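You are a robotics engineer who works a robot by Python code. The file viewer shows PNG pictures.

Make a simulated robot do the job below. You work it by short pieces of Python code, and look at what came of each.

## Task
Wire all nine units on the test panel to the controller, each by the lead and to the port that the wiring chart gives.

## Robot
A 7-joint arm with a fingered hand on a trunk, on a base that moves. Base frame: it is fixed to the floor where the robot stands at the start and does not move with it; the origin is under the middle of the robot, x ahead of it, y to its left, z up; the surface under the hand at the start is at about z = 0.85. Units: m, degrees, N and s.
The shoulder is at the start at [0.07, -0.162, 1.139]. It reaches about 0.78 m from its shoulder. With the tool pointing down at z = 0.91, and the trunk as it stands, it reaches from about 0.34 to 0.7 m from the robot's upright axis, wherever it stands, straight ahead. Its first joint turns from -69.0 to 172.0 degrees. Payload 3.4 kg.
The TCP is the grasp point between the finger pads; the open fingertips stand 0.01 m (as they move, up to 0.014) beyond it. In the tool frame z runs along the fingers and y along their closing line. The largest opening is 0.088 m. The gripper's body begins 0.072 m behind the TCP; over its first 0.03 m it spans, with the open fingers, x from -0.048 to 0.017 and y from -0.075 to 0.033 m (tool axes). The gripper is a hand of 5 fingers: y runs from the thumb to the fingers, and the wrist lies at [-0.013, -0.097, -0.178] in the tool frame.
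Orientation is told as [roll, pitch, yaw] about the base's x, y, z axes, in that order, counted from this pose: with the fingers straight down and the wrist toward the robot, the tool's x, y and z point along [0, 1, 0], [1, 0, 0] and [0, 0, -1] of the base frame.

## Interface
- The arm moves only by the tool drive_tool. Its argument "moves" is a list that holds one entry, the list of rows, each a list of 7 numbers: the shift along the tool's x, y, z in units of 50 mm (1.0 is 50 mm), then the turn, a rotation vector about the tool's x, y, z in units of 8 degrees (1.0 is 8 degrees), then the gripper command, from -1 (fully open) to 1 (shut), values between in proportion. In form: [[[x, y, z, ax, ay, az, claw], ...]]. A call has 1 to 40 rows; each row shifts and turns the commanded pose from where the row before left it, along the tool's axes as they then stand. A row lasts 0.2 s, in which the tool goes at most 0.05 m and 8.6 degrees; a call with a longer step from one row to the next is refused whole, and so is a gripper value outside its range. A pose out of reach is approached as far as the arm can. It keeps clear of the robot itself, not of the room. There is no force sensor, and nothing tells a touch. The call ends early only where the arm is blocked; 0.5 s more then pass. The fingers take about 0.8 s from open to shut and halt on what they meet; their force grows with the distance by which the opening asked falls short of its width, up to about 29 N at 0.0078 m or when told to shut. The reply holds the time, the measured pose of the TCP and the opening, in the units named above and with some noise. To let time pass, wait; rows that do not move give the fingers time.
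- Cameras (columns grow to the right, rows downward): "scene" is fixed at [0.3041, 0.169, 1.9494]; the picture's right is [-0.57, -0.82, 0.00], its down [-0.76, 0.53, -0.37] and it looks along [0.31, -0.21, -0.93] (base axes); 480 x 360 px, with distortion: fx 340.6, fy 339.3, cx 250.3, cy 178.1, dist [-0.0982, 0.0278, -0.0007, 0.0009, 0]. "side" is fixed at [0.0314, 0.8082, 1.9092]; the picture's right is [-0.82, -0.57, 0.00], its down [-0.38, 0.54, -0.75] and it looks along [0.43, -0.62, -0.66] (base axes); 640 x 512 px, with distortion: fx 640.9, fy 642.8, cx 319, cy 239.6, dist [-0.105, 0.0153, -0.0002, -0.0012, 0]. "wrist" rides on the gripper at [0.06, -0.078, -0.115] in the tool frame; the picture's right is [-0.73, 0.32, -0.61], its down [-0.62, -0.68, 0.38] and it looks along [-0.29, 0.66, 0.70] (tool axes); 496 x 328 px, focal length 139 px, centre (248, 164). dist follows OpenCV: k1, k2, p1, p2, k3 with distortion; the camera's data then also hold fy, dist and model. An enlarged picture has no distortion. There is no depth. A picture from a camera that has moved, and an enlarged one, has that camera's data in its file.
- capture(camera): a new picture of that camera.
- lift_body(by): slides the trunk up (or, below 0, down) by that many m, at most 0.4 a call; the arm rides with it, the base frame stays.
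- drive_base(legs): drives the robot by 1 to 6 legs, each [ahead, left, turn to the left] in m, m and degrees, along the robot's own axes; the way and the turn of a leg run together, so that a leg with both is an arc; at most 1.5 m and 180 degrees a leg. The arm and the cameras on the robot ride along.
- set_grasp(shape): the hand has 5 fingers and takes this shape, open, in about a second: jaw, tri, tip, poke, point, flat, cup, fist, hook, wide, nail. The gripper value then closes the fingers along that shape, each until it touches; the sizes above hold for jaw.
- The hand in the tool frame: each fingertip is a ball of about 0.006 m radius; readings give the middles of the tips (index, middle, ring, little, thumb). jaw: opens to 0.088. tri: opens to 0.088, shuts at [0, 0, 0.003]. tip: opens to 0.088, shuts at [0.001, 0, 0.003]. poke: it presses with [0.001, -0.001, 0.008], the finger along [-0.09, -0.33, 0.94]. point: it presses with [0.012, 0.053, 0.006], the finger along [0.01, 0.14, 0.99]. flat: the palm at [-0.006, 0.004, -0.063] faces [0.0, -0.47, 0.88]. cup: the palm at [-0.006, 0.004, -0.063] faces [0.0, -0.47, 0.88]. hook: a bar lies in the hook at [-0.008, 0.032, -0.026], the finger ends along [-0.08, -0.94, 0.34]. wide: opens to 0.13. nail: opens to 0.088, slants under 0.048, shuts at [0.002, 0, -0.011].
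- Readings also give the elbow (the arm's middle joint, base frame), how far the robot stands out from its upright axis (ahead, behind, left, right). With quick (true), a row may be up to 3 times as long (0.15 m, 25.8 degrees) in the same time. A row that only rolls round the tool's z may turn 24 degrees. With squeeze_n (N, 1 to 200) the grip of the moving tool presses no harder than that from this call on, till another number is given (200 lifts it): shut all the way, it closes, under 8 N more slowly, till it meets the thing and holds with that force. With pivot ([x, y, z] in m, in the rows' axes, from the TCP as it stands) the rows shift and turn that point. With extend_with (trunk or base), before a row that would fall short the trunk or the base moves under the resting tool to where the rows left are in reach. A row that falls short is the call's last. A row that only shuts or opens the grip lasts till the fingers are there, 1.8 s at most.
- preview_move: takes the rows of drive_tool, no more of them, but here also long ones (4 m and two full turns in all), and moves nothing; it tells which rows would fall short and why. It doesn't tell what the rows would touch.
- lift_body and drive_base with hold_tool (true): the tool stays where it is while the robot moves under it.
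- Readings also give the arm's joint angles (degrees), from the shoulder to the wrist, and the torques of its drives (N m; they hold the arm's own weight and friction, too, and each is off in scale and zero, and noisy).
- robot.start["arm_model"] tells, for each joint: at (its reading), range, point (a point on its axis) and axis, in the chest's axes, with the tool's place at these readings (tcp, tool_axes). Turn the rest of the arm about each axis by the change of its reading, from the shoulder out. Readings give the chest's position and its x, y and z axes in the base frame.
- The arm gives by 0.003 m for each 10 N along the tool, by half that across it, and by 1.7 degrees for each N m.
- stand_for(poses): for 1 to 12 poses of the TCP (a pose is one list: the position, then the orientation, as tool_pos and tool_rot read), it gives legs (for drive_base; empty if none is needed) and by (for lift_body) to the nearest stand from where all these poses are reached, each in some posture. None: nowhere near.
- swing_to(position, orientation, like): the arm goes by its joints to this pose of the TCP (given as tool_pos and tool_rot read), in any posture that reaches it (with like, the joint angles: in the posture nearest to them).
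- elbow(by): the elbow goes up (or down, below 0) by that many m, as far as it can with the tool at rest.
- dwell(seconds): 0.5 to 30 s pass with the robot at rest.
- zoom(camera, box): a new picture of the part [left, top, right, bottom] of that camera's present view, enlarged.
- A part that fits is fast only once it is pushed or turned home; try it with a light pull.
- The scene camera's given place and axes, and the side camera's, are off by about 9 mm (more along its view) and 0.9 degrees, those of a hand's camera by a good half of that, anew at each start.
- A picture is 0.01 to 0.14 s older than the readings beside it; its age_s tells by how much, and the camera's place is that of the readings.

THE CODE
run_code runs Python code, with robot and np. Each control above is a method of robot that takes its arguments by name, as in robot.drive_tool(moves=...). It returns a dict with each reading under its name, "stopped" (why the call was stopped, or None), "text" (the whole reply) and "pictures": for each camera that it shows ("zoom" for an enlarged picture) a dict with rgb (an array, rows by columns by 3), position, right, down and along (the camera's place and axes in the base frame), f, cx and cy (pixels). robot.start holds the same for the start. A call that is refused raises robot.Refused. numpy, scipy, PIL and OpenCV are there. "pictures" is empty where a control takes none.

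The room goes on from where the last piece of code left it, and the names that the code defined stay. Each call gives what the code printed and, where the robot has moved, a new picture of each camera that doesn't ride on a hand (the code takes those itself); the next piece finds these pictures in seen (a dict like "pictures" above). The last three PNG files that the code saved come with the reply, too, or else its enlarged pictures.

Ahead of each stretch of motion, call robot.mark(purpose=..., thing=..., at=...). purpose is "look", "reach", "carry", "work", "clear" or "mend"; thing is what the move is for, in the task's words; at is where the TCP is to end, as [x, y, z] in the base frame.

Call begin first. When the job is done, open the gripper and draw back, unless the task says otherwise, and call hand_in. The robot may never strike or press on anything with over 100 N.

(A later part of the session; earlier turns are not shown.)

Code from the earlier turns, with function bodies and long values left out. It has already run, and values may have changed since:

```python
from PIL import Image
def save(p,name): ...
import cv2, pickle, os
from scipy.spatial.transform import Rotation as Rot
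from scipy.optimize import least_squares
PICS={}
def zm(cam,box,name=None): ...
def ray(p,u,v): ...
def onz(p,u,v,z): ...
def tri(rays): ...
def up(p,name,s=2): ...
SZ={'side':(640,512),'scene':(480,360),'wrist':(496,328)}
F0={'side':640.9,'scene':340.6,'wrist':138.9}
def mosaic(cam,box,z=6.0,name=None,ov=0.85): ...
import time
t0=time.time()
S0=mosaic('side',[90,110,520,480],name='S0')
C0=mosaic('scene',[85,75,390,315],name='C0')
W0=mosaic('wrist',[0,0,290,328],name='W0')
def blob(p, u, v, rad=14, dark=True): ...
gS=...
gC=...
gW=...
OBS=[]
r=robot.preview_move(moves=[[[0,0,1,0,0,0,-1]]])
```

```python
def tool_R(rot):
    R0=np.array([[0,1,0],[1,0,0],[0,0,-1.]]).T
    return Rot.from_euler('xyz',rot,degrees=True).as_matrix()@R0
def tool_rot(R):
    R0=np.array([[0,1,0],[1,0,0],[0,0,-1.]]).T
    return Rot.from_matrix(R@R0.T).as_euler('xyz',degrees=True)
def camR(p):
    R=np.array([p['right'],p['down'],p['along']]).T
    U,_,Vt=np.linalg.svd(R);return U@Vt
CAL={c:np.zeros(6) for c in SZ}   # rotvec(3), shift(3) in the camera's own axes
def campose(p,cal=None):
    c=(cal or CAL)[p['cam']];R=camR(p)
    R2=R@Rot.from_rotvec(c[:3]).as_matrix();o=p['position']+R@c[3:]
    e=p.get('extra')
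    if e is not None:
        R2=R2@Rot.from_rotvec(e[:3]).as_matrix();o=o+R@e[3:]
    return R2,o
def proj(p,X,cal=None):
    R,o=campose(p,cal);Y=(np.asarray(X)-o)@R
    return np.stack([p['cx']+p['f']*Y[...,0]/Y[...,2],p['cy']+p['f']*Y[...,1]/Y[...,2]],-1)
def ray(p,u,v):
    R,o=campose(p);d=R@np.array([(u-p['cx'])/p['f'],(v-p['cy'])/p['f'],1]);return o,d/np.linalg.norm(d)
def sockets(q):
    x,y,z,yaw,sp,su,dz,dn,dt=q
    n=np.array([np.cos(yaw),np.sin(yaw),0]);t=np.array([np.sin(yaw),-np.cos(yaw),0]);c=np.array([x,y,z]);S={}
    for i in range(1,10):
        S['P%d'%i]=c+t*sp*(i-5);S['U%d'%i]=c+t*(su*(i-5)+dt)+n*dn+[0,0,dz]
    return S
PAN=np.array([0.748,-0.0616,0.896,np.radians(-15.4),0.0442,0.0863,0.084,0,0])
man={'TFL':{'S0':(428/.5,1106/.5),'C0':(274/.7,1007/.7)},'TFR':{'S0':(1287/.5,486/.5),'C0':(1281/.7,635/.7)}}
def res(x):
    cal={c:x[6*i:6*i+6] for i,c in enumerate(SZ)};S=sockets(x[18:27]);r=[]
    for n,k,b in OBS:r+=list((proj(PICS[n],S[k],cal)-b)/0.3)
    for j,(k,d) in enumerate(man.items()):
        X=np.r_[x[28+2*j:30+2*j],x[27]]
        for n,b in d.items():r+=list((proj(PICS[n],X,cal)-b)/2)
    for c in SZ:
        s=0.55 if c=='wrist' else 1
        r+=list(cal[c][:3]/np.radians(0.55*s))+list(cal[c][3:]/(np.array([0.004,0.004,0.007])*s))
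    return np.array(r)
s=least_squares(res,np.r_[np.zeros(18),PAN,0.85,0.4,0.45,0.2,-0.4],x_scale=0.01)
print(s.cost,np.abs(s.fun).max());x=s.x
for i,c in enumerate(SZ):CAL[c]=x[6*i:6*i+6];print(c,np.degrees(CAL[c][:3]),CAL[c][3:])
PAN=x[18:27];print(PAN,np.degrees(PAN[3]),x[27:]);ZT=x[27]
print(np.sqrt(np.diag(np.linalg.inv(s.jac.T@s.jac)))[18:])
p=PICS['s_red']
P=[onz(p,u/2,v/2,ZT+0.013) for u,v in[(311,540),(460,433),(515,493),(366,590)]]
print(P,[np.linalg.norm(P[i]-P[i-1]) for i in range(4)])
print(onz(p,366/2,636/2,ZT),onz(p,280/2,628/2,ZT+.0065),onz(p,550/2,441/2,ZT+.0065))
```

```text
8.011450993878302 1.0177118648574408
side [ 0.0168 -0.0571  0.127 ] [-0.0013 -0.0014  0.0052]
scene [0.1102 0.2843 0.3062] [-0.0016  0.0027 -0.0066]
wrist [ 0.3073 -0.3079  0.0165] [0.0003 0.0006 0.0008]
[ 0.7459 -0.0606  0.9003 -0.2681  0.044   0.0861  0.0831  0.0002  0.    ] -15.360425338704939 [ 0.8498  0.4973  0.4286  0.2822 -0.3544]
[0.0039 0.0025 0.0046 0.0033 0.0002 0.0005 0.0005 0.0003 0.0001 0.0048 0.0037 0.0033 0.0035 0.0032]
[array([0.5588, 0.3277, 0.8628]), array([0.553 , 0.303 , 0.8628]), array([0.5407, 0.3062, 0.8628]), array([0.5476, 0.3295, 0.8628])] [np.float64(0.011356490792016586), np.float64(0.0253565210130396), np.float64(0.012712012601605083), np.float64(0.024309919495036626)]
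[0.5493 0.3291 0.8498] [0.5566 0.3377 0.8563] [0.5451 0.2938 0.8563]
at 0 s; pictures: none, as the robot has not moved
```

```python
from scipy.spatial import ConvexHull
from scipy.ndimage import map_coordinates
DIM=dict(L=0.025,W=0.013,H=0.011,pl=0.011,pr=0.0025,bl=0.010,b0=0.0033,b1=0.0022,rr=0.001)
def fib(n):
    i=np.arange(n)+.5;z=1-2*i/n;a=np.pi*(1+5**.5)*i;r=np.sqrt(1-z*z);return np.c_[r*np.cos(a),r*np.sin(a),z]
FB=fib(120);AN=np.linspace(0,2*np.pi,32,endpoint=False)
def parts(D=None):
    D=D or DIM;h=np.array([D['L'],D['W'],D['H']])/2-D['rr']
    box=np.concatenate([h*np.array([a,b,c])+D['rr']*FB for a in(-1,1) for b in(-1,1) for c in(-1,1)])
    ring=lambda x,r:np.c_[np.full(32,x),r*np.cos(AN),r*np.sin(AN)]
    pin=np.r_[ring(D['L']/2,D['pr']),np.array([D['L']/2+D['pl']-D['pr'],0,0])+D['pr']*fib(300)]
    boot=np.r_[ring(-D['L']/2,D['b0']),ring(-D['L']/2-D['bl'],D['b1'])]
    return [box,pin,boot]
def contour(p,c,R,D=None,step=2.0):
    Ps=parts(D);U=[proj(p,c+P@R.T) for P in Ps];H=[ConvexHull(u).vertices for u in U];out=[]
    polys=[u[h].astype(np.float32) for u,h in zip(U,H)]
    for k,(u,h) in enumerate(zip(U,H)):
        a=u[h];b=np.roll(a,-1,0);ln=np.linalg.norm(b-a,axis=1);cs=np.r_[0,np.cumsum(ln)]
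        for s in np.arange(0,cs[-1],step):
            i=min(np.searchsorted(cs,s,'right')-1,len(h)-1);t=(s-cs[i])/max(ln[i],1e-9);q=a[i]+t*(b[i]-a[i])
            if any(cv2.pointPolygonTest(polys[j],(float(q[0]),float(q[1])),True)>-2 for j in range(3) if j!=k):continue
            d=(b[i]-a[i])/ln[i];out.append((k,h[i],h[(i+1)%len(h)],t,q[0],q[1],d[1],-d[0]))
    return np.array(out)
def lab(p):
    if 'lab' not in p:p['lab']=cv2.GaussianBlur(cv2.cvtColor(p['rgb'].astype(np.float32)/255,cv2.COLOR_RGB2Lab),(0,0),0.7)
    return p['lab']
HUE=dict(red=33,orange=57,yellow=86,green=142,blue=288,purple=313,pink=4)
def like(col,v):
    L,a,b=v[...,0],v[...,1],v[...,2];C=np.hypot(a,b)
    if col=='white':return np.clip((L-58)/12,0,1)*np.clip((24-C)/6,0,1)
    if col=='black':return np.clip((36-L)/12,0,1)*np.clip((12-C)/4,0,1)
    dh=np.abs((np.degrees(np.arctan2(b,a))-HUE[col]+180)%360-180)
    return np.clip((C-12)/12,0,1)*np.clip((22-dh)/8,0,1)
def edges(p,col,c,R,rng,D=None,usepin=True):
    ct=contour(p,c,R,D);I=lab(p)
    if len(ct)==0:return np.zeros((0,9))
    ts=np.arange(-rng-3,rng+3.01,0.5);xy=ct[:,None,4:6]+ts[None,:,None]*ct[:,None,6:8]
    V=np.stack([map_coordinates(I[...,k],[xy[...,1],xy[...,0]],order=1,cval=np.nan) for k in range(3)],-1)
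    out=[];lk=like(col,V)
    for i,row in enumerate(ct):
        v=V[i]
        if np.isnan(v).any():continue
        ispin=row[0]==1
        if ispin and not usepin:continue
        w=np.array([1,0,0]) if (ispin or col in('white','black')) else np.array([0.25,1,1])
        g=np.zeros(len(ts));g[1:-1]=np.linalg.norm((v[2:]-v[:-2])*w,axis=1)
        sc=g.copy()
        if not ispin:sc[5:-5]*=lk[i][:-10]*(1-lk[i][10:])
        sc[:6]=0;sc[-6:]=0
        sc=sc*np.exp(-0.5*(ts/(rng*0.8))**2)
        j=sc.argmax()
        if sc[j]<2.0:continue
        j=j-2+g[j-2:j+3].argmax();den=g[j-1]-2*g[j]+g[j+1]
        t=ts[j]+(0.25*(g[j-1]-g[j+1])/den if den<0 else 0)
        q=row[4:6]+t*row[6:8];out.append(np.r_[row[:4],q,row[6:8],0.4 if ispin else 1])
    return np.array(out).reshape(-1,9)
def eres(p,E,c,R,Ps,cal=None):
    if len(E)==0:return np.zeros(0)
    X=np.zeros((len(E),3))
    for k in range(3):
        m=E[:,0]==k;t=E[m,3:4];X[m]=Ps[k][E[m,1].astype(int)]*(1-t)+Ps[k][E[m,2].astype(int)]*t
    return ((proj(p,c+X@R.T,cal)-E[:,4:6])*E[:,6:8]).sum(1)*E[:,8]
def Rz(a):return Rot.from_euler('z',a,degrees=True).as_matrix()
def fitplug(ps,col,c,R,sig=(0.01,0.01,0.01,20,20,20),rngs=(10,6,4,3),usepin=True):
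    c0,R0=c.copy(),R.copy();x=np.zeros(6);Ps=parts();sg=np.r_[sig[:3],np.radians(sig[3:])]
    f=lambda x:(c0+x[:3],R0@Rot.from_rotvec(x[3:]).as_matrix())
    for rng in rngs:
        Es=[edges(p,col,*f(x),rng,usepin=usepin) for p in ps]
        def rs(x):
            r=np.concatenate([eres(p,E,*f(x),Ps) for p,E in zip(ps,Es)]);k=max(rng/5,0.7)
            return np.r_[np.sign(r)*k*np.sqrt(np.log1p((r/k)**2)),x/sg]
        s=least_squares(rs,x,x_scale=[.001]*3+[.05]*3);x=s.x
    c,R=f(x);info=dict(n=[len(E) for E in Es],med=[round(float(np.median(np.abs(eres(p,E,c,R,Ps)))),2) if len(E) else None for p,E in zip(ps,Es)],sd=np.sqrt(np.diag(np.linalg.inv(s.jac.T@s.jac)))*np.r_[[1000]*3,[57.3]*3],Es=Es)
    return c,R,info
def crop(p,X,half=70,s=3,plugs=(),pts=(),Es=None):
    u=proj(p,X);M=np.array([[s,0,half*s-s*u[0]],[0,s,half*s-s*u[1]]]);n=int(2*half*s)
    im=cv2.warpAffine(p['rgb'],M,(n,n),flags=cv2.INTER_CUBIC);T=lambda q:tuple(int(round(a)) for a in M@np.r_[q,1])
    for c,R in plugs:
        for row in contour(p,c,R,step=2.5):cv2.circle(im,T(row[4:6]),1,(0,255,255),-1)
    for X in pts:cv2.drawMarker(im,T(proj(p,X)),(0,255,0),cv2.MARKER_CROSS,9,1)
    if Es is not None:
        for row in Es:cv2.circle(im,T(row[4:6]),1,(255,0,255),-1)
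    return im
def grid(ims,nc,name):
    h=max(i.shape[0] for i in ims);w=max(i.shape[1] for i in ims);nr=(len(ims)+nc-1)//nc;G=np.zeros((nr*h,nc*w,3),np.uint8)
    for k,i in enumerate(ims):G[k//nc*h:k//nc*h+i.shape[0],k%nc*w:k%nc*w+i.shape[1]]=i
    Image.fromarray(G).save(name)
clk=dict(red=[((370,847),(342,856)),((385,903),(357,912))],black=[((421,692),(400,710)),((447,722),(427,741))],yellow=[((359,577),(333,577)),((344,623),(317,624))],pink=[((742,606),(765,619)),((725,656),(750,668))],green=[((801,465),(785,449)),((763,497),(747,479))],orange=[((832,684),(815,703)),((878,722),(863,744))],white=[((1030,642),(1037,668)),((1081,633),(1089,658))],purple=[((1136,473),(1159,463)),((1159,518),(1181,507))],blue=[((1031,318),(1055,312)),((1046,359),(1070,355))])
PL={};ims=[]
for col,l in clk.items():
    for i,(a,b) in enumerate(l):
        c=onz(C0,a[0]/.7,a[1]/.7,ZT+.0055);t=onz(C0,b[0]/.7,b[1]/.7,ZT+.0055);R=Rz(np.degrees(np.arctan2(*(t-c)[1::-1])))
        c,R,inf=fitplug([S0,C0,W0],col,c,R,sig=(.01,.01,.002,2,2,20));PL[col,i]=(c,R)
        print(col,i,c,Rot.from_matrix(R).as_euler('xyz',degrees=True),inf['n'],inf['med'])
        if i==0:ims+=[crop(p,c,60,2,[(c,R)]) for p in(S0,C0,W0)]
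grid(ims,6,'a.png')
```

```text
red 0 [0.552  0.3152 0.8548] [-2.2874  0.371  74.8416] [166, 100, 0] [0.22, 0.29, None]
red 1 [0.5114 0.3261 0.8547] [-3.2988  0.7721 74.5043] [171, 100, 0] [0.19, 0.3, None]
black 0 [0.6302 0.225  0.855 ] [-2.6582  2.5397 92.0439] [143, 98, 132] [0.21, 0.33, 0.22]
black 1 [0.5994 0.2203 0.8549] [-2.4388  1.4084 98.0692] [138, 97, 149] [0.37, 0.4, 0.22]
yellow 0 [0.7389 0.2185 0.8546] [-0.5375  0.1687 52.8132] [156, 90, 86] [0.36, 0.21, 0.25]
yellow 1 [0.7132 0.2474 0.8546] [-0.7531 -0.023  56.8897] [159, 88, 97] [0.32, 0.17, 0.24]
pink 0 [ 0.5441 -0.017   0.855 ] [   0.6526    0.1183 -155.2595] [144, 94, 87] [0.35, 0.2, 0.24]
pink 1 [0.5192 0.0165 0.8553] [   1.1192    0.8426 -150.2507] [150, 94, 122] [0.34, 0.32, 0.32]
green 0 [ 0.6136 -0.1265  0.8548] [0.3329 0.215  4.7267] [126, 84, 88] [0.16, 0.36, 0.49]
green 1 [ 0.6099 -0.0845  0.8547] [-0.8106  0.3036  4.4504] [128, 84, 95] [0.16, 0.29, 0.42]
orange 0 [ 0.4533 -0.0397  0.8555] [ -2.1366   4.2469 100.4574] [121, 91, 157] [0.48, 0.46, 0.29]
orange 1 [ 0.4089 -0.0506  0.8555] [ -3.399    3.4673 106.2495] [122, 94, 179] [0.61, 0.24, 0.26]
white 0 [ 0.391  -0.1864  0.8563] [  0.7877   4.1266 154.9135] [82, 92, 174] [0.3, 0.68, 0.23]
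white 1 [ 0.3739 -0.2243  0.8558] [  1.745    2.2449 157.2038] [83, 84, 174] [0.27, 0.6, 0.24]
purple 0 [ 0.4504 -0.3493  0.8553] [  3.8094   2.3959 -98.359 ] [99, 82, 98] [0.14, 0.21, 0.3]
purple 1 [ 0.4098 -0.3384  0.8548] [  2.9654   0.4855 -95.3633] [101, 80, 105] [0.17, 0.4, 0.2]
blue 0 [ 0.6116 -0.3709  0.8544] [   1.8749   -0.167  -110.0611] [103, 80, 77] [0.16, 0.16, 0.17]
blue 1 [ 0.5737 -0.3552  0.8547] [   2.0224    0.8364 -114.2803] [108, 79, 79] [0.16, 0.19, 0.26]
at 0 s; pictures: a.png
```

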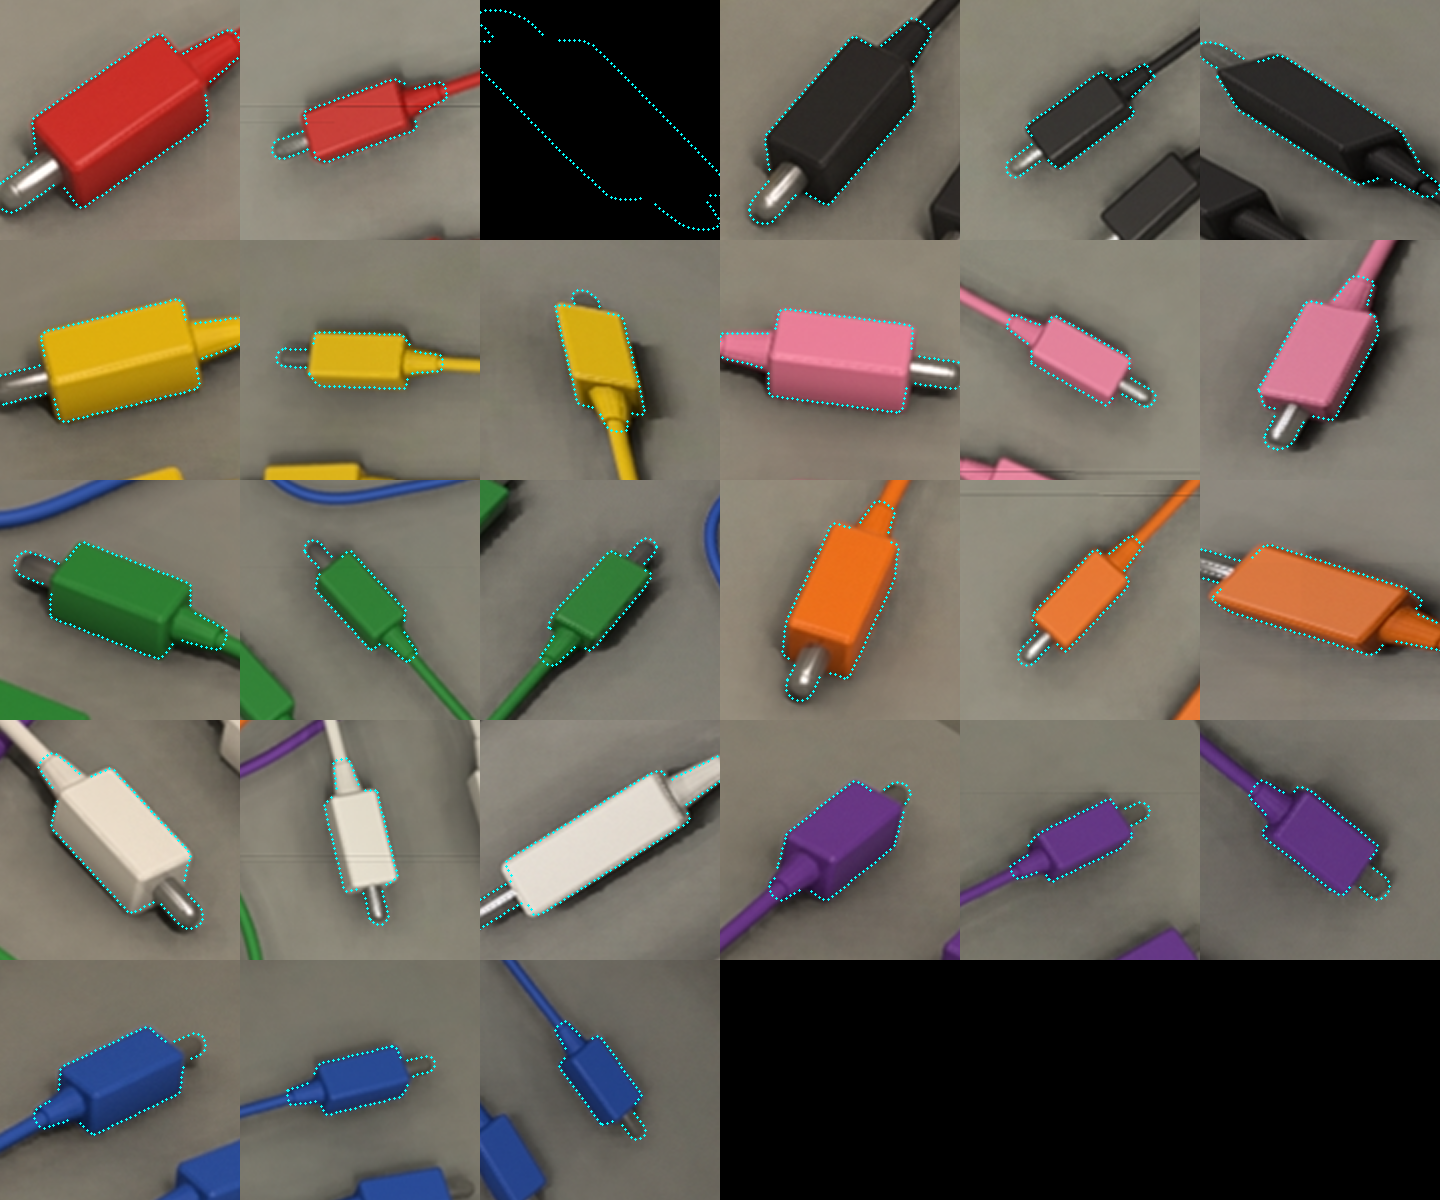

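```python
from scipy.sparse import lil_matrix
ZT=0.8495
# flat plug observations: FLAT[key]=[col,x,y,yaw,[picture names]]
FLAT={k:[k[0],c[0],c[1],Rot.from_matrix(R).as_euler('xyz',degrees=True)[2],['S0','C0','W0']] for k,(c,R) in PL.items()}
STOP={'W0':'0'}   # wrist picture -> stop id (each stop has its own reading noise)
EXTRA={}
DK=['L','W','H','pl','pr','bl','b0','b1']
def rob(r,k=1.0):return np.sign(r)*k*np.sqrt(np.log1p((r/k)**2))
def BA(fitdim=False,rng=4,npos=0.0004,nrot=0.1,verbose=True):
    global PAN,ZT
    keys=list(FLAT);stops=sorted(set(STOP.values()));nd=len(DK)
    Es={(k,n):edges(PICS[n],FLAT[k][0],np.array([FLAT[k][1],FLAT[k][2],ZT+DIM['H']/2]),Rz(FLAT[k][3]),rng)[::2] for k in keys for n in FLAT[k][4]}
    x0=np.r_[np.concatenate([CAL[c] for c in SZ]),PAN,ZT,[DIM[k] for k in DK],np.concatenate([EXTRA.get(s,np.zeros(6)) for s in stops]),np.concatenate([[FLAT[k][1],FLAT[k][2],FLAT[k][3]/1000] for k in keys])]
    i1=28+nd;i2=i1+6*len(stops);d0=x0[28:i1].copy();Pc={}
    def setx(x):
        for n,s in STOP.items():j=i1+6*stops.index(s);PICS[n]['extra']=x[j:j+6].copy()
    def rs(x,pat=None):
        setx(x);cal={c:x[6*i:6*i+6] for i,c in enumerate(SZ)};S=sockets(x[18:27]);r=[];kk=tuple(x[28:i1])
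        if kk not in Pc:Pc[kk]=parts(dict(DIM,**dict(zip(DK,kk))))
        Ps=Pc[kk]
        for n,k,b in OBS:r.append(rob((proj(PICS[n],S[k],cal)-b)/0.35,2))
        for c in SZ:
            s=0.55 if c=='wrist' else 1
            r+=[cal[c][:3]/np.radians(0.55*s),cal[c][3:]/(np.array([0.004,0.004,0.007])*s)]
        r.append((x[28:i1]-d0)/(0.002 if fitdim else 1e-5))
        r.append((x[i1:i2].reshape(-1,6)/np.r_[[np.radians(nrot)]*3,[npos]*3]).ravel())
        if pat is not None:pat.append((sum(map(len,r)),None))
        for j,k in enumerate(keys):
            a=x[i2+3*j:i2+3*j+3];c=np.array([a[0],a[1],x[27]+x[30]/2]);R=Rz(a[2]*1000)
            for n in FLAT[k][4]:
                e=rob(eres(PICS[n],Es[k,n],c,R,Ps,cal)/0.5,1.5)*0.35;r.append(e)
                if pat is not None:pat.append((len(e),j))
        return np.concatenate(r)
    pat=[];r0=rs(x0,pat);sp=np.zeros((len(r0),len(x0)),bool);sp[:,:i2]=1;o=0
    for n,j in pat:
        if j is not None:sp[o:o+n,i2+3*j:i2+3*j+3]=1
        o+=n
    def jac(x):
        f=rs(x);J=np.zeros((len(f),len(x)));h=1e-7
        for i in range(i2):y=x.copy();y[i]+=h;J[:,i]=(rs(y)-f)/h
        for m in range(3):
            y=x.copy();y[i2+m::3]+=h;d=(rs(y)-f)/h;J[:,i2+m::3]=d[:,None]*sp[:,i2+m::3]
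        return J
    s=least_squares(rs,x0,jac,x_scale='jac',max_nfev=25,ftol=1e-5);x=s.x;setx(x)
    for i,c in enumerate(SZ):CAL[c]=x[6*i:6*i+6].copy()
    PAN=x[18:27].copy();ZT=x[27]
    if fitdim:DIM.update(zip(DK,x[28:i1]))
    for j,st in enumerate(stops):EXTRA[st]=x[i1+6*j:i1+6*j+6].copy()
    for j,k in enumerate(keys):FLAT[k][1:4]=x[i2+3*j],x[i2+3*j+1],x[i2+3*j+2]*1000
    if verbose:
        sd=np.sqrt(np.diag(np.linalg.inv(s.jac.T@s.jac)))
        print('cost',s.cost,len(s.fun),'sock rms px',np.sqrt(np.mean(s.fun[:2*len(OBS)]**2))*.35)
        for c in SZ:print(c,np.degrees(CAL[c][:3]),CAL[c][3:])
        print('PAN',PAN,np.degrees(PAN[3]),'ZT',ZT,'sd',sd[18:22],sd[27])
        for st in stops:print(st,np.degrees(EXTRA[st][:3]),EXTRA[st][3:])
t0=time.time();BA(True,5,nrot=.2,npos=.001);BA(True,3,nrot=.2,npos=.001);print(DIM,time.time()-t0)
for k,v in FLAT.items():print(k,np.array(v[1:4]))
```

```text
cost 171.90151190297357 3104 sock rms px 0.09368078299072437
side [ 0.2146 -0.0997  0.229 ] [-0.0015  0.0009  0.0073]
scene [0.314  0.2068 0.3238] [-0.0007  0.004  -0.0067]
wrist [ 0.3257 -0.1133  0.0259] [0.0011 0.     0.0007]
PAN [ 0.7478 -0.0613  0.9031 -0.2679  0.044   0.086   0.083  -0.0001  0.    ] -15.349567149606191 ZT 0.8515037681752001 sd [0.0035 0.0025 0.0044 0.0033] 0.00457559493543891
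0 [ 0.1424 -0.0495  0.0113] [0.0002 0.     0.    ]
cost 135.41697505588755 2961 sock rms px 0.09360390806191386
side [ 0.234  -0.1038  0.2436] [-0.0015  0.001   0.0074]
scene [0.3373 0.203  0.3295] [-0.0007  0.0042 -0.0067]
wrist [ 0.3357 -0.1011  0.0306] [0.0012 0.     0.0007]
PAN [ 0.748  -0.0614  0.9034 -0.268   0.044   0.086   0.0829 -0.0001  0.    ] -15.353647685661999 ZT 0.851745535115759 sd [0.0035 0.0025 0.0044 0.0033] 0.004574207731971081
0 [ 0.1468 -0.0442  0.0134] [0.0002 0.     0.    ]
{'L': np.float64(0.02537785648920181), 'W': np.float64(0.012501919960705604), 'H': np.float64(0.011538050888949023), 'pl': np.float64(0.009871923416774323), 'pr': np.float64(0.001447299134005129), 'bl': np.float64(0.009318427063150201), 'b0': np.float64(0.003911988341168994), 'b1': np.float64(0.0023752375033870834), 'rr': 0.001} 21.917402982711792
('red', 0) [ 0.5544  0.3142 75.0745]
('red', 1) [ 0.5138  0.3252 74.9784]
('black', 0) [ 0.6326  0.2238 93.2188]
('black', 1) [ 0.6018  0.2191 98.7214]
('yellow', 0) [ 0.7411  0.2174 53.1714]
('yellow', 1) [ 0.7154  0.2462 57.1784]
('pink', 0) [   0.5466   -0.0178 -155.6016]
('pink', 1) [   0.5217    0.0155 -150.7989]
('green', 0) [ 0.6161 -0.1271  4.8837]
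('green', 1) [ 0.6124 -0.0852  4.5619]
('orange', 0) [  0.456   -0.0404 101.1153]
('orange', 1) [  0.4115  -0.0512 106.3253]
('white', 0) [  0.3933  -0.1869 154.5535]
('white', 1) [  0.3765  -0.2249 156.7822]
('purple', 0) [  0.4532  -0.3498 -98.7813]
('purple', 1) [  0.4125  -0.3386 -95.6229]
('blue', 0) [   0.6139   -0.3713 -110.0736]
('blue', 1) [   0.5762   -0.3557 -114.6088]
at 0 s; pictures: none, as the robot has not moved
```

```python
DIM.update(L=0.0253,W=0.0124,H=0.0116,pl=0.0105,pr=0.0023,bl=0.0095,b0=0.0038,b1=0.0024)
robot.mark(purpose='reach',thing='plug of the red lead',at=[0.514,0.325,0.86])
r=robot.set_grasp(shape='tip');print(r['text']);LAST=r
p=zm('side',[395,20,520,130],'h1');up(p,'a.png',1.6)
p=zm('scene',[325,85,415,160],'h2');up(p,'b.png',2)
p=zm('wrist',[180,90,400,290],'h3');up(p,'c.png',2)
```

```text
t: 0.9
tool_pos: [0.4873, -0.2516, 1.2632]
tool_rot: [0.1, 0.1, 0.0]
width: 0.0881
shape: tip
fingertips: [[0.0011, 0.0495, 0.0025], [-0.0075, -0.0029, -0.0357], [-0.0208, -0.006, -0.0423], [-0.0311, -0.0082, -0.0472], [-0.0009, -0.0496, 0.0011]]
joint angles: [-15.9, 137.7, 38.8, 87.6, 119.4, -69.6, 27.8]
joint torques: [5.17, 5.27, 4.16, -3.75, -0.15, 0.46, -0.03]
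elbow: [0.155, -0.3565, 1.3623]
trunk travel left (down, up): [-0.625, 0.315]
robot x, y, heading: [-0.0019, -0.0024, 0.2]
stands out: [0.544, 0.261, 0.261, 0.435]
chest position: [-0.0007, -0.002, 1.1378]
chest axes: [[1.0, 0.0, -0.0003], [0.0, 1.0, 0.0019], [0.0003, -0.0019, 1.0]]
at 1 s; pictures: scene, side, a.png, b.png, c.png
```

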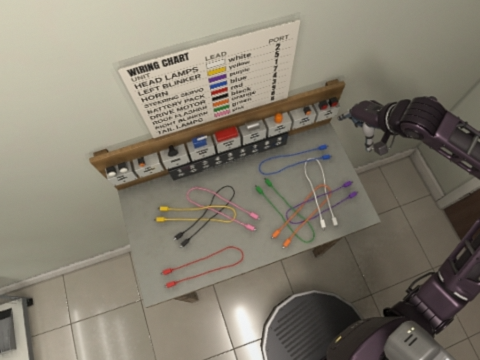

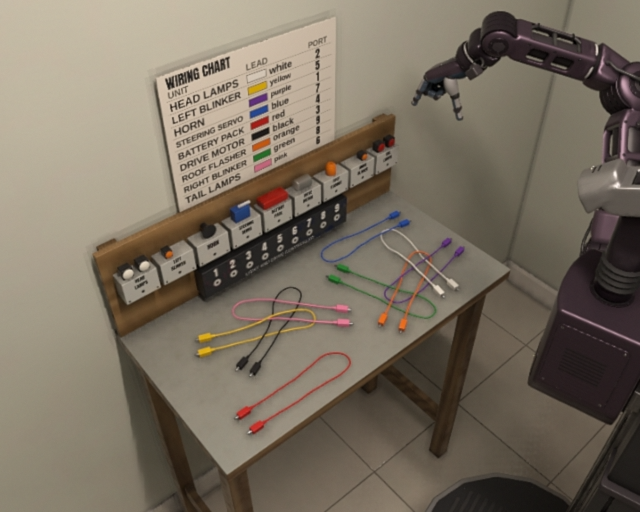

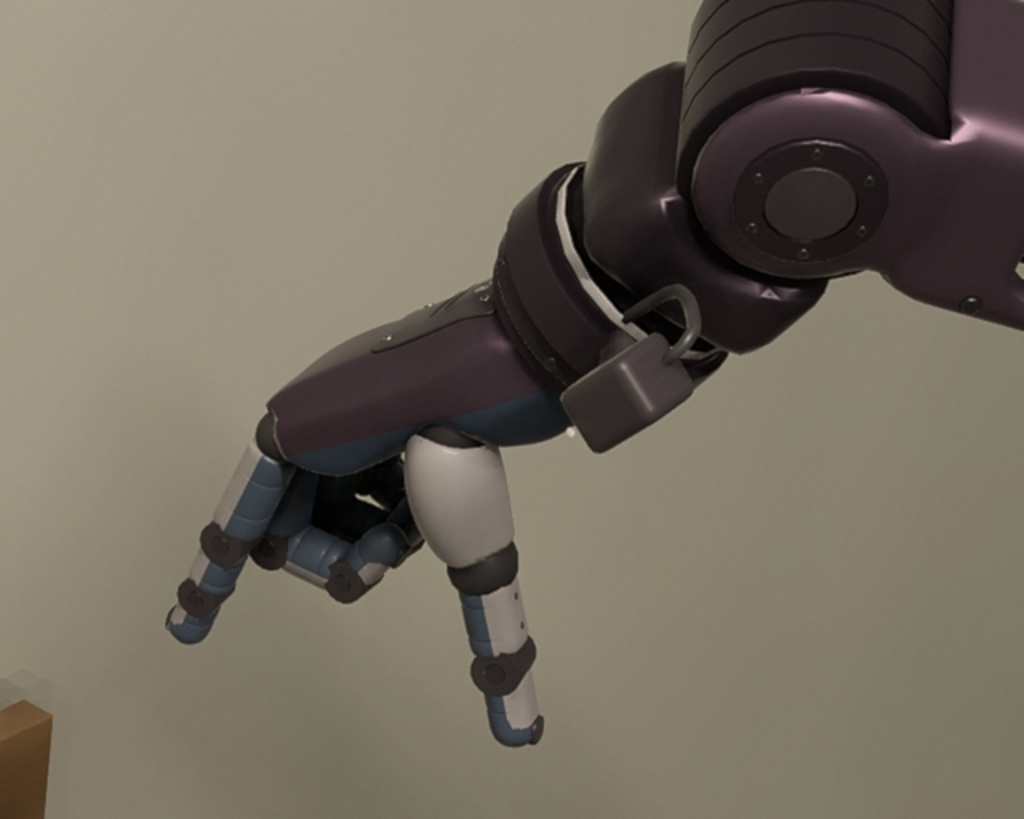

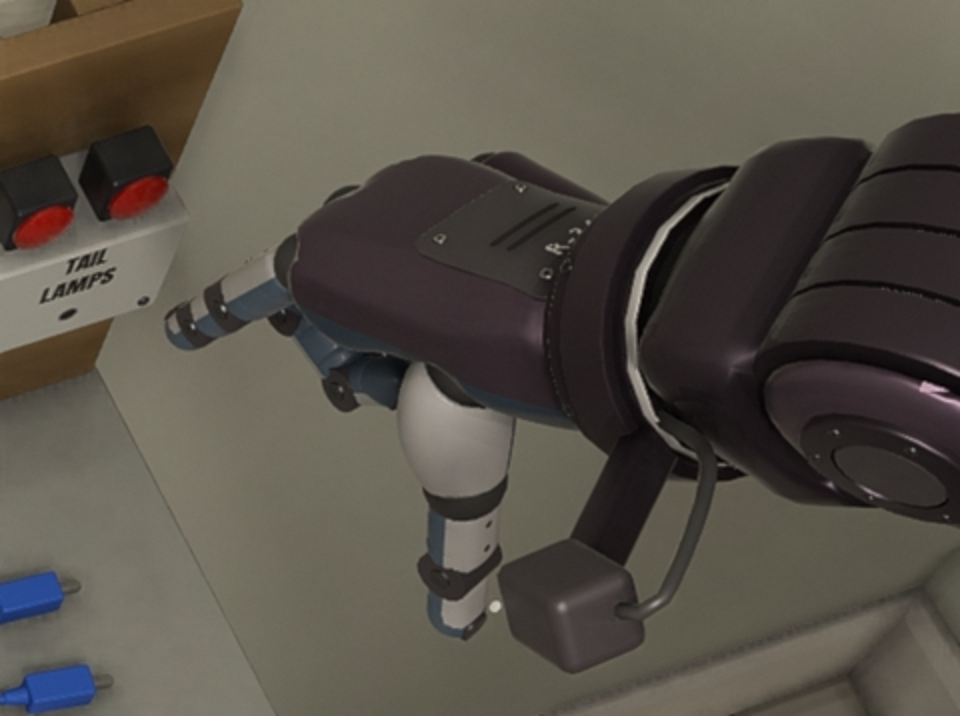

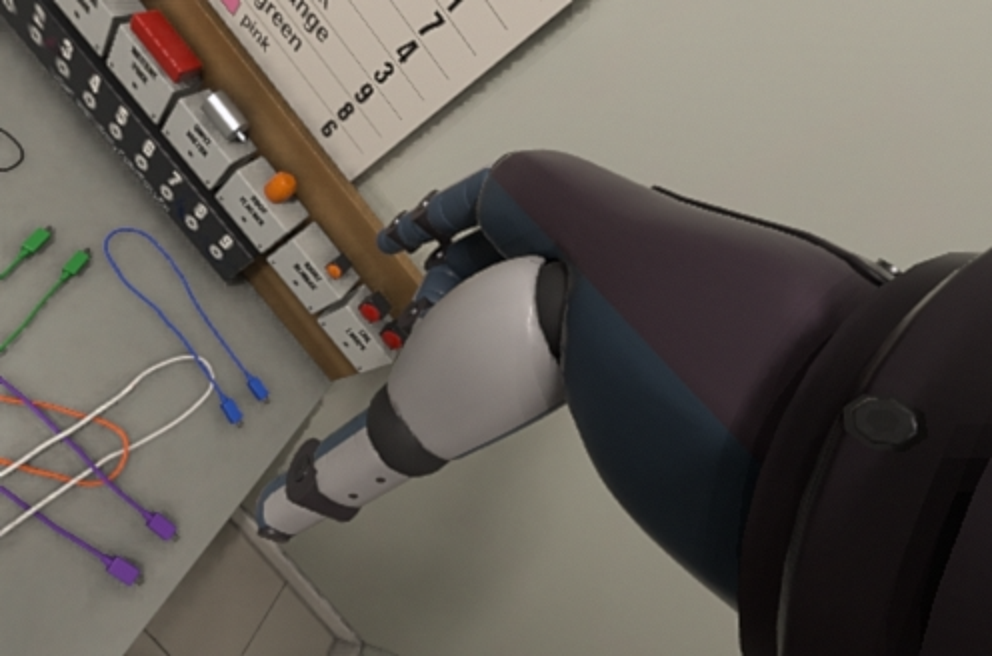

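```python
Rt=tool_R(LAST['tool_rot']);pt=np.array(LAST['tool_pos'])
for k,a,b in[('dot',(570,432),(495,607)),('mDIP',(345,583),(339,393)),('mPIP',(268,551),(284,320)),('iDIP',(196,597),(186,329)),('iPIP',(220,545),(221,305)),('tIP',(494,674),(441,576)),('cam',(628,393),(572,605)),('wristdisc',(810,203),(888,476)),('iMCP',(272,435),(290,257)),('tMCP',(483,565),(464,500)),('tbase',(450,440),(460,385)),('itip',(190,625),(184,332)),('ttip',(512,725),(450,618))]:
    x,e=tri([ray(PICS['h1'],a[0]/1.6,a[1]/1.6),ray(PICS['h2'],b[0]/2,b[1]/2)]);print(k,(x-pt)@Rt,np.array(e))
def panel():
    global NN,TT,P5,SK
    NN=np.array([np.cos(PAN[3]),np.sin(PAN[3]),0]);TT=np.array([np.sin(PAN[3]),-np.cos(PAN[3]),0]);P5=PAN[:3].copy();SK=sockets(PAN)
panel()
def pc(X):X=np.asarray(X);return np.stack([(X-P5)@NN,(X-P5)@TT,X[...,2]],-1)
for k,a,b in[('TFL',(428,1106),(274,1007)),('TFR',(1287,486),(1281,635)),('boardTL',(28,446),(37,380)),('boardTR',(937,23),(1130,46)),('boardBL',(108,690),(163,500)),('chartBL',(289,311),(316,278)),('chartBR',(754,97),(882,107)),('lamp',(129,500),(134,429)),('horn',(378,371),(399,345)),('flashertop',(742,166),(846,180)),('ctrlTL',(355,504),(381,427)),('ctrlBL',(366,573),(401,458)),('U1BL',(128,590),(147,484)),('U1TR',(217,476),(216,405))]:
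    x,e=tri([ray(S0,a[0]*2,a[1]*2),ray(C0,b[0]/.7,b[1]/.7)]);print(k,x,pc(x),np.array(e))
for k,v in FLAT.items():print(k,pc([v[1],v[2],0])[:2].round(3),round(v[3]-np.degrees(PAN[3])))
# lead length (red)
pts=[(400,839),(470,812),(540,785),(600,754),(640,740),(675,747),(694,775),(682,803),(650,820),(560,846),(490,869),(413,894)]
P=np.array([onz(C0,u/.7,v/.7,ZT+.002) for u,v in pts]);print(np.linalg.norm(np.diff(P,axis=0),axis=1).sum())
for nm,pts in dict(white=[(1024,620),(1005,560),(993,500),(965,440),(956,400),(968,370),(995,367),(1020,390),(1038,450),(1043,510),(1074,610)],purple=[(1116,483),(1050,513),(950,552),(890,582),(878,610),(900,636),(950,633),(1010,605),(1080,566),(1140,530)],blue=[(1008,323),(900,352),(830,361),(775,380),(764,405),(780,430),(820,427),(890,398),(1023,363)]).items():
    P=np.array([onz(C0,u/.7,v/.7,ZT+.002) for u,v in pts]);print(nm,np.linalg.norm(np.diff(P,axis=0),axis=1).sum())
```

```text
dot [ 0.0662 -0.0815 -0.1222] [0.0001 0.0001]
mDIP [-0.0052  0.0025 -0.0242] [0.0001 0.0001]
mPIP [-0.0065  0.0261 -0.0262] [0.0007 0.0007]
iDIP [ 0.0069  0.0413 -0.0136] [0.0004 0.0004]
iPIP [ 0.0059  0.0359 -0.0307] [0.0002 0.0002]
tIP [ 0.004  -0.0477 -0.0163] [0.0001 0.0001]
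cam [ 0.06   -0.092  -0.1327] [0.0001 0.0001]
wristdisc [ 0.0159 -0.1129 -0.1696] [0.0001 0.0001]
iMCP [ 0.0074  0.0238 -0.0675] [0.0004 0.0004]
tMCP [ 0.0061 -0.0418 -0.0479] [0.0009 0.0009]
tbase [ 0.0077 -0.0275 -0.0805] [0.0002 0.0002]
itip [-0.0003  0.0455 -0.0003] [0.0003 0.0003]
ttip [ 0.0008 -0.0542 -0.0013] [0.0004 0.0004]
TFL [0.4996 0.4271 0.8521] [-0.3689 -0.4053  0.8521] [0.0006 0.0006]
TFR [ 0.2852 -0.3557  0.8505] [-0.3684  0.4063  0.8505] [0.0005 0.0005]
boardTL [0.894  0.3166 1.0875] [ 0.0408 -0.4032  1.0875] [0.001 0.001]
boardTR [ 0.682  -0.4638  1.0841] [0.0429 0.4055 1.0841] [0.0004 0.0004]
boardBL [0.8939 0.3164 0.8536] [ 0.0407 -0.4029  0.8536] [0.0001 0.0001]
chartBL [0.853  0.1264 1.0895] [ 0.0516 -0.2089  1.0895] [0.0002 0.0002]
chartBR [ 0.7424 -0.2783  1.0876] [0.0521 0.2106 1.0876] [0. 0.]
lamp [0.853  0.2849 1.0382] [ 0.0096 -0.3618  1.0382] [0.0002 0.0002]
horn [0.8013 0.102  1.0437] [ 0.0081 -0.1717  1.0437] [0.0003 0.0003]
flashertop [ 0.7241 -0.2349  1.0538] [0.0229 0.1736 1.0538] [0.0003 0.0003]
ctrlTL [0.8029 0.141  0.9457] [-0.0007 -0.2098  0.9457] [0.0007 0.0007]
ctrlBL [0.8067 0.139  0.8708] [ 0.0036 -0.2087  0.8708] [0.0005 0.0005]
U1BL [0.8487 0.3053 0.9732] [ 0.0001 -0.3803  0.9732] [0.0013 0.0013]
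U1TR [0.839  0.2289 1.026 ] [ 0.0109 -0.304   1.026 ] [0.0047 0.0047]
('red', 0) [-0.286 -0.311] 90
('red', 1) [-0.328 -0.311] 90
('black', 0) [-0.187 -0.244] 109
('black', 1) [-0.215 -0.232] 114
('yellow', 0) [-0.08  -0.267] 69
('yellow', 1) [-0.113 -0.288] 73
('pink', 0) [-0.206  0.011] -140
('pink', 1) [-0.239 -0.014] -135
('green', 0) [-0.11   0.098] 20
('green', 1) [-0.124  0.059] 20
('orange', 0) [-0.287  0.057] 116
('orange', 1) [-0.327  0.079] 122
('white', 0) [-0.309  0.215] 170
('white', 1) [-0.315  0.256] 172
('purple', 0) [-0.208  0.356] -83
('purple', 1) [-0.25   0.356] -80
('blue', 0) [-0.047  0.334] -95
('blue', 1) [-0.088  0.329] -99
0.4772093534773712
white 0.47418566873563384
purple 0.481294671003102
blue 0.47926186407629545
at 1 s; pictures: none, as the robot has not moved
```

```python
AM=robot.start['arm_model'];QR=np.radians(np.array(AM['range']));QR[0]=np.radians([-66,170])
def rv(a,t):return Rot.from_rotvec(np.asarray(a)*t).as_matrix()
ax=[np.array(a)/np.linalg.norm(a) for a in AM['axis']];pts_=[np.array(a) for a in AM['point']];tcp=np.array(AM['tcp']);TA=np.array(AM['tool_axes']).T
for i in range(7):
    R=rv(ax[i],-np.radians(AM['at'][i]));o=pts_[i].copy()
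    for j in range(i+1,7):ax[j]=R@ax[j];pts_[j]=o+R@(pts_[j]-o)
    tcp=o+R@(tcp-o);TA=R@TA
print(np.array(ax));print(np.array(pts_));print(tcp);print(TA)
```

```text
[[ 0.     -1.      0.0019]
 [-1.     -0.     -0.0003]
 [ 0.0003 -0.0019 -1.    ]
 [ 0.0001 -1.      0.0019]
 [ 0.0004 -0.002  -1.    ]
 [ 0.     -1.      0.002 ]
 [ 0.0003 -0.0019 -1.    ]]
[[ 0.0696 -0.093   0.0002]
 [ 0.0696 -0.1595  0.0003]
 [ 0.0696 -0.1597 -0.0924]
 [ 0.0982 -0.1601 -0.3087]
 [ 0.0697 -0.1603 -0.3923]
 [ 0.0697 -0.1606 -0.5698]
 [ 0.0697 -0.1607 -0.6247]]
[ 0.0401 -0.1484 -0.77  ]
[[ 0.      0.7988 -0.6016]
 [ 1.     -0.0012 -0.0016]
 [-0.0019 -0.6016 -0.7988]]
at 1 s; pictures: none, as the robot has not moved
```

```python
SH=np.array([0.0696,-0.1595,0]);E0=np.array([0.0286,0,-0.309]);W0_=np.array([0,0,-0.570]);T0=np.array([-0.0295,0.0126,-0.2002]);TA0=np.array([[0,.7988,-.6016],[1,0,0],[0,-.6016,-.7988]])
WT=-(TA0.T@T0)  # wrist in tool frame
QLO,QHI=np.array(AM['range']).T
def Ry_(a):return Rot.from_euler('y',a).as_matrix()
def chest(st):return np.array([st[0],st[1],st[3]]),Rz(st[2])
def FK(q,st):
    q=np.radians(q);c,Rc=chest(st);R3=Rc@Rot.from_euler('YXZ',-q[:3]).as_matrix();S=c+Rc@SH;E=S+R3@E0;R4=R3@Ry_(-q[3]);W=E+R4@(W0_-E0)
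    R7=R4@Rot.from_euler('ZYZ',-q[4:]).as_matrix();return W+R7@T0,R7@TA0,S,E,W
PH=np.radians(np.arange(0,360,4.))
a1=np.linalg.norm(E0);a2=np.linalg.norm(W0_-E0);off=np.arctan2(0.0286,0.309)+np.arctan2(0.0286,0.261)
def wrap(a):return (a+180)%360-180
def IKall(p,R,st,ph=PH):
    c,Rc=chest(st);pl=Rc.T@(p-c)-SH;Rl=Rc.T@R;w=pl+Rl@WT;d=np.linalg.norm(w)
    cs=(d*d-a1*a1-a2*a2)/(2*a1*a2)
    if abs(cs)>=1:return None
    q4=np.arccos(cs)-off*0
    # pick the sign of the offset that gives the right distance
    best=min([q4+off,q4-off],key=lambda t:abs(np.linalg.norm(E0+Ry_(-t)@(W0_-E0))-d));q4=best
    w0=E0+Ry_(-q4)@(W0_-E0);u0=w0/np.linalg.norm(w0);v0=np.array([0,1.,0]);B0=np.c_[u0,v0,np.cross(u0,v0)]
    u=w/d;v=np.cross([0,0,1.],u);v/=np.linalg.norm(v);x=np.cross(u,v)
    V=np.cos(ph)[:,None]*v+np.sin(ph)[:,None]*x;B=np.stack([np.broadcast_to(u,V.shape),V,np.cross(u,V)],-1);R3=B@B0.T
    # R3=Ry(a)Rx(b)Rz(c)
    b=np.arcsin(np.clip(-R3[:,1,2],-1,1));a=np.arctan2(R3[:,0,2],R3[:,2,2]);cc=np.arctan2(R3[:,1,0],R3[:,1,1])
    s1=-np.degrees(np.c_[a,b,cc]);s2=wrap(np.c_[s1[:,0]+180,180-s1[:,1],s1[:,2]+180])
    M=np.swapaxes(R3@Ry_(-q4),1,2)@(Rl@TA0.T)
    b=np.arccos(np.clip(M[:,2,2],-1,1));a=np.arctan2(M[:,1,2],M[:,0,2]);cc=np.arctan2(M[:,2,1],-M[:,2,0])
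    w1=-np.degrees(np.c_[a,b,cc]);w2=wrap(np.c_[w1[:,0]+180,-w1[:,1],w1[:,2]+180])
    Q=np.stack([np.c_[s,np.full(len(ph),np.degrees(q4)),ww] for s in(s1,s2) for ww in(w1,w2)])
    El=c+(SH+R3@E0)@Rc.T
    return Q,El
def marg(Q):return np.minimum(Q-QLO,QHI-Q).min(-1)
st0=[0,0,0,1.138]
p,R,S,E,W=FK(np.array(LAST['joint angles']),st0);print(p,tool_rot(R),E,WT)
Q,El=IKall(p,R,st0);i=np.unravel_index(np.abs(Q-LAST['joint angles']).max(-1).argmin(),Q.shape[:2]);print(Q[i],i)
UP=np.array([0,0,1.])
def graspR(Rp,opt,th):
    # Rp: plug frame (x pin, z up); returns tool axes
    d,u=Rp[:,0],Rp[:,2];s,c=np.sin(np.radians(th)),np.cos(np.radians(th));z=s*d-c*u;x=(c*d+s*u)*(1 if opt=='A' else -1)
    return np.c_[x,np.cross(z,x),z]
def Rx(a):return Rot.from_euler('x',a,degrees=True).as_matrix()
PYAW=np.degrees(PAN[3])
def stance(n,t,h,z):X=P5+n*NN+t*TT;return [X[0],X[1],PYAW+h,z]
def best(p,R,st):
    o=IKall(p,R,st)
    if o is None:return -99,None
    Q,El=o;m=marg(Q);m=np.minimum(m,(Q[...,3]-15));e=pc(El)
    ok=(e[:,0]<-0.04)&(e[:,2]>0.96)
    # elbow clear of the trunk
    c,Rc=chest(st);el=(El-c)@Rc;ok&=~((el[:,0]<0.2)&(el[:,1]>-0.2))
    m=np.where(ok[None],m,-99);i=np.unravel_index(m.argmax(),m.shape);return m[i],Q[i]
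print(pc([0,0,0]))
import itertools
STS=list(itertools.product([-0.62,-0.70],np.arange(-0.6,0.61,0.1),[-30,0,30],[1.1,1.2,1.3,1.4]))
for k,v in FLAT.items():
    if k[1]:continue
    for opt,th in(('A',35),('B',45)):
        R=graspR(Rz(v[3]),opt,th);p=np.array([v[1],v[2],0.86]);ms=np.array([best(p,R,stance(*s))[0] for s in STS]);i=ms.argmax()
        print(k,opt,(ms>8).sum(),round(ms[i]),np.array(STS[i]),best(p,R,stance(*STS[i]))[1].round() if ms[i]>-99 else None)
```

```text
[ 0.4866 -0.248   1.2637] [ 0.047  -0.0647 -0.1372] [ 0.157  -0.3542  1.3633] [-0.0126 -0.0969 -0.1777]
[-15.0074 138.5554  36.8942  87.5999 120.7797 -68.5068  27.1216] (np.int64(2), np.int64(61))
[-0.7375  0.1388  0.    ]
('red', 0) A 127 63 [-0.7 -0.4  0.   1.4] [ 21.  40. -71.  80.  -9. -10. 105.]
('red', 0) B 74 43 [-0.62 -0.   30.    1.2 ] [  72.   23. -104.   83.  -44.   38.   39.]
('black', 0) A 138 64 [-0.62 -0.3  30.    1.4 ] [  8.  59. -68.  80.  73.  15.  32.]
('black', 0) B 4 12 [-0.62 -0.1  30.    1.2 ] [  87.   33. -132.   71.  -14.   69.   -7.]
('yellow', 0) A 117 64 [-0.62 -0.5   0.    1.3 ] [ 40.  53. -76.  80.  18. -15. 104.]
('yellow', 0) B 16 33 [-0.62 -0.   30.    1.1 ] [  88.   31. -110.   65.  -21.   48.   34.]
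('pink', 0) A 4 9 [-0.62  0.1  30.    1.2 ] [  88.   28. -136.   68.  -20.   72.   97.]
('pink', 0) B 52 47 [-0.7 -0.5 30.   1.1] [  75.   26.  100.   80. -101.  -33.  -29.]
('green', 0) A 107 53 [-0.62 -0.5   0.    1.1 ] [ 69.  82. -87.  70.  62. -28.  91.]
('green', 0) B 110 62 [-0.7  0.1 30.   1.3] [ 40.  60. -81.  77.  -3.  14.   7.]
('orange', 0) A 162 64 [-0.7 -0.  30.   1.4] [ 10.  60. -72.  79.  52.  16.  49.]
('orange', 0) B 30 23 [-0.62  0.2  30.    1.2 ] [  83.   38. -123.   94.  -31.   58.    6.]
('white', 0) A 107 54 [-0.62  0.3  30.    1.4 ] [ 35.  42. -93.  75. -42.  27. 117.]
('white', 0) B 44 32 [-0.62 -0.2  30.    1.1 ] [  80.   21.  106.  104. -131.  -49.   12.]
('purple', 0) A 35 35 [-0.62 -0.1  30.    1.1 ] [ 92.  24. 112.  93.  35.  46. -49.]
('purple', 0) B 99 55 [-0.62 -0.3   0.    1.2 ] [ 45.  84. -86.  70.  -2. -16.  56.]
('blue', 0) A 0 -14 [-0.62  0.1  30.    1.1 ] [ 97.  22. 146.  45.   2.  95.   8.]
('blue', 0) B 63 44 [-0.7 -0.1 30.   1.2] [ 61.  21. 101.  63. -42. -25. -88.]
at 1 s; pictures: none, as the robot has not moved
```

```python
Cf=zm('scene',[0,0,480,360],'Cf');Sf=zm('side',[0,0,640,512],'Sf');up(Cf,'a.png',2.5);up(Sf,'b.png',2)
for k,p,u,v in[('legR',S0,1070*2,1058*2),('legR2',C0,1000/.7,782/.7),('legL',C0,500/.7,975/.7),('corner',S0,1283*2,490*2),('cornerW',W0,1040/.7,1200/.7),('wallW',W0,930/.7,1370/.7)]:
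    print(k,pc(onz(p,u,v,0)))
```

```text
legR [-0.3252  0.3503  0.    ]
legR2 [-0.325   0.3493  0.    ]
legL [-0.3325 -0.3536  0.    ]
corner [0.0735 1.2451 0.    ]
cornerW [0.0873 1.2596 0.    ]
wallW [-0.2397  1.1937  0.    ]
at 1 s; pictures: a.png, b.png
```

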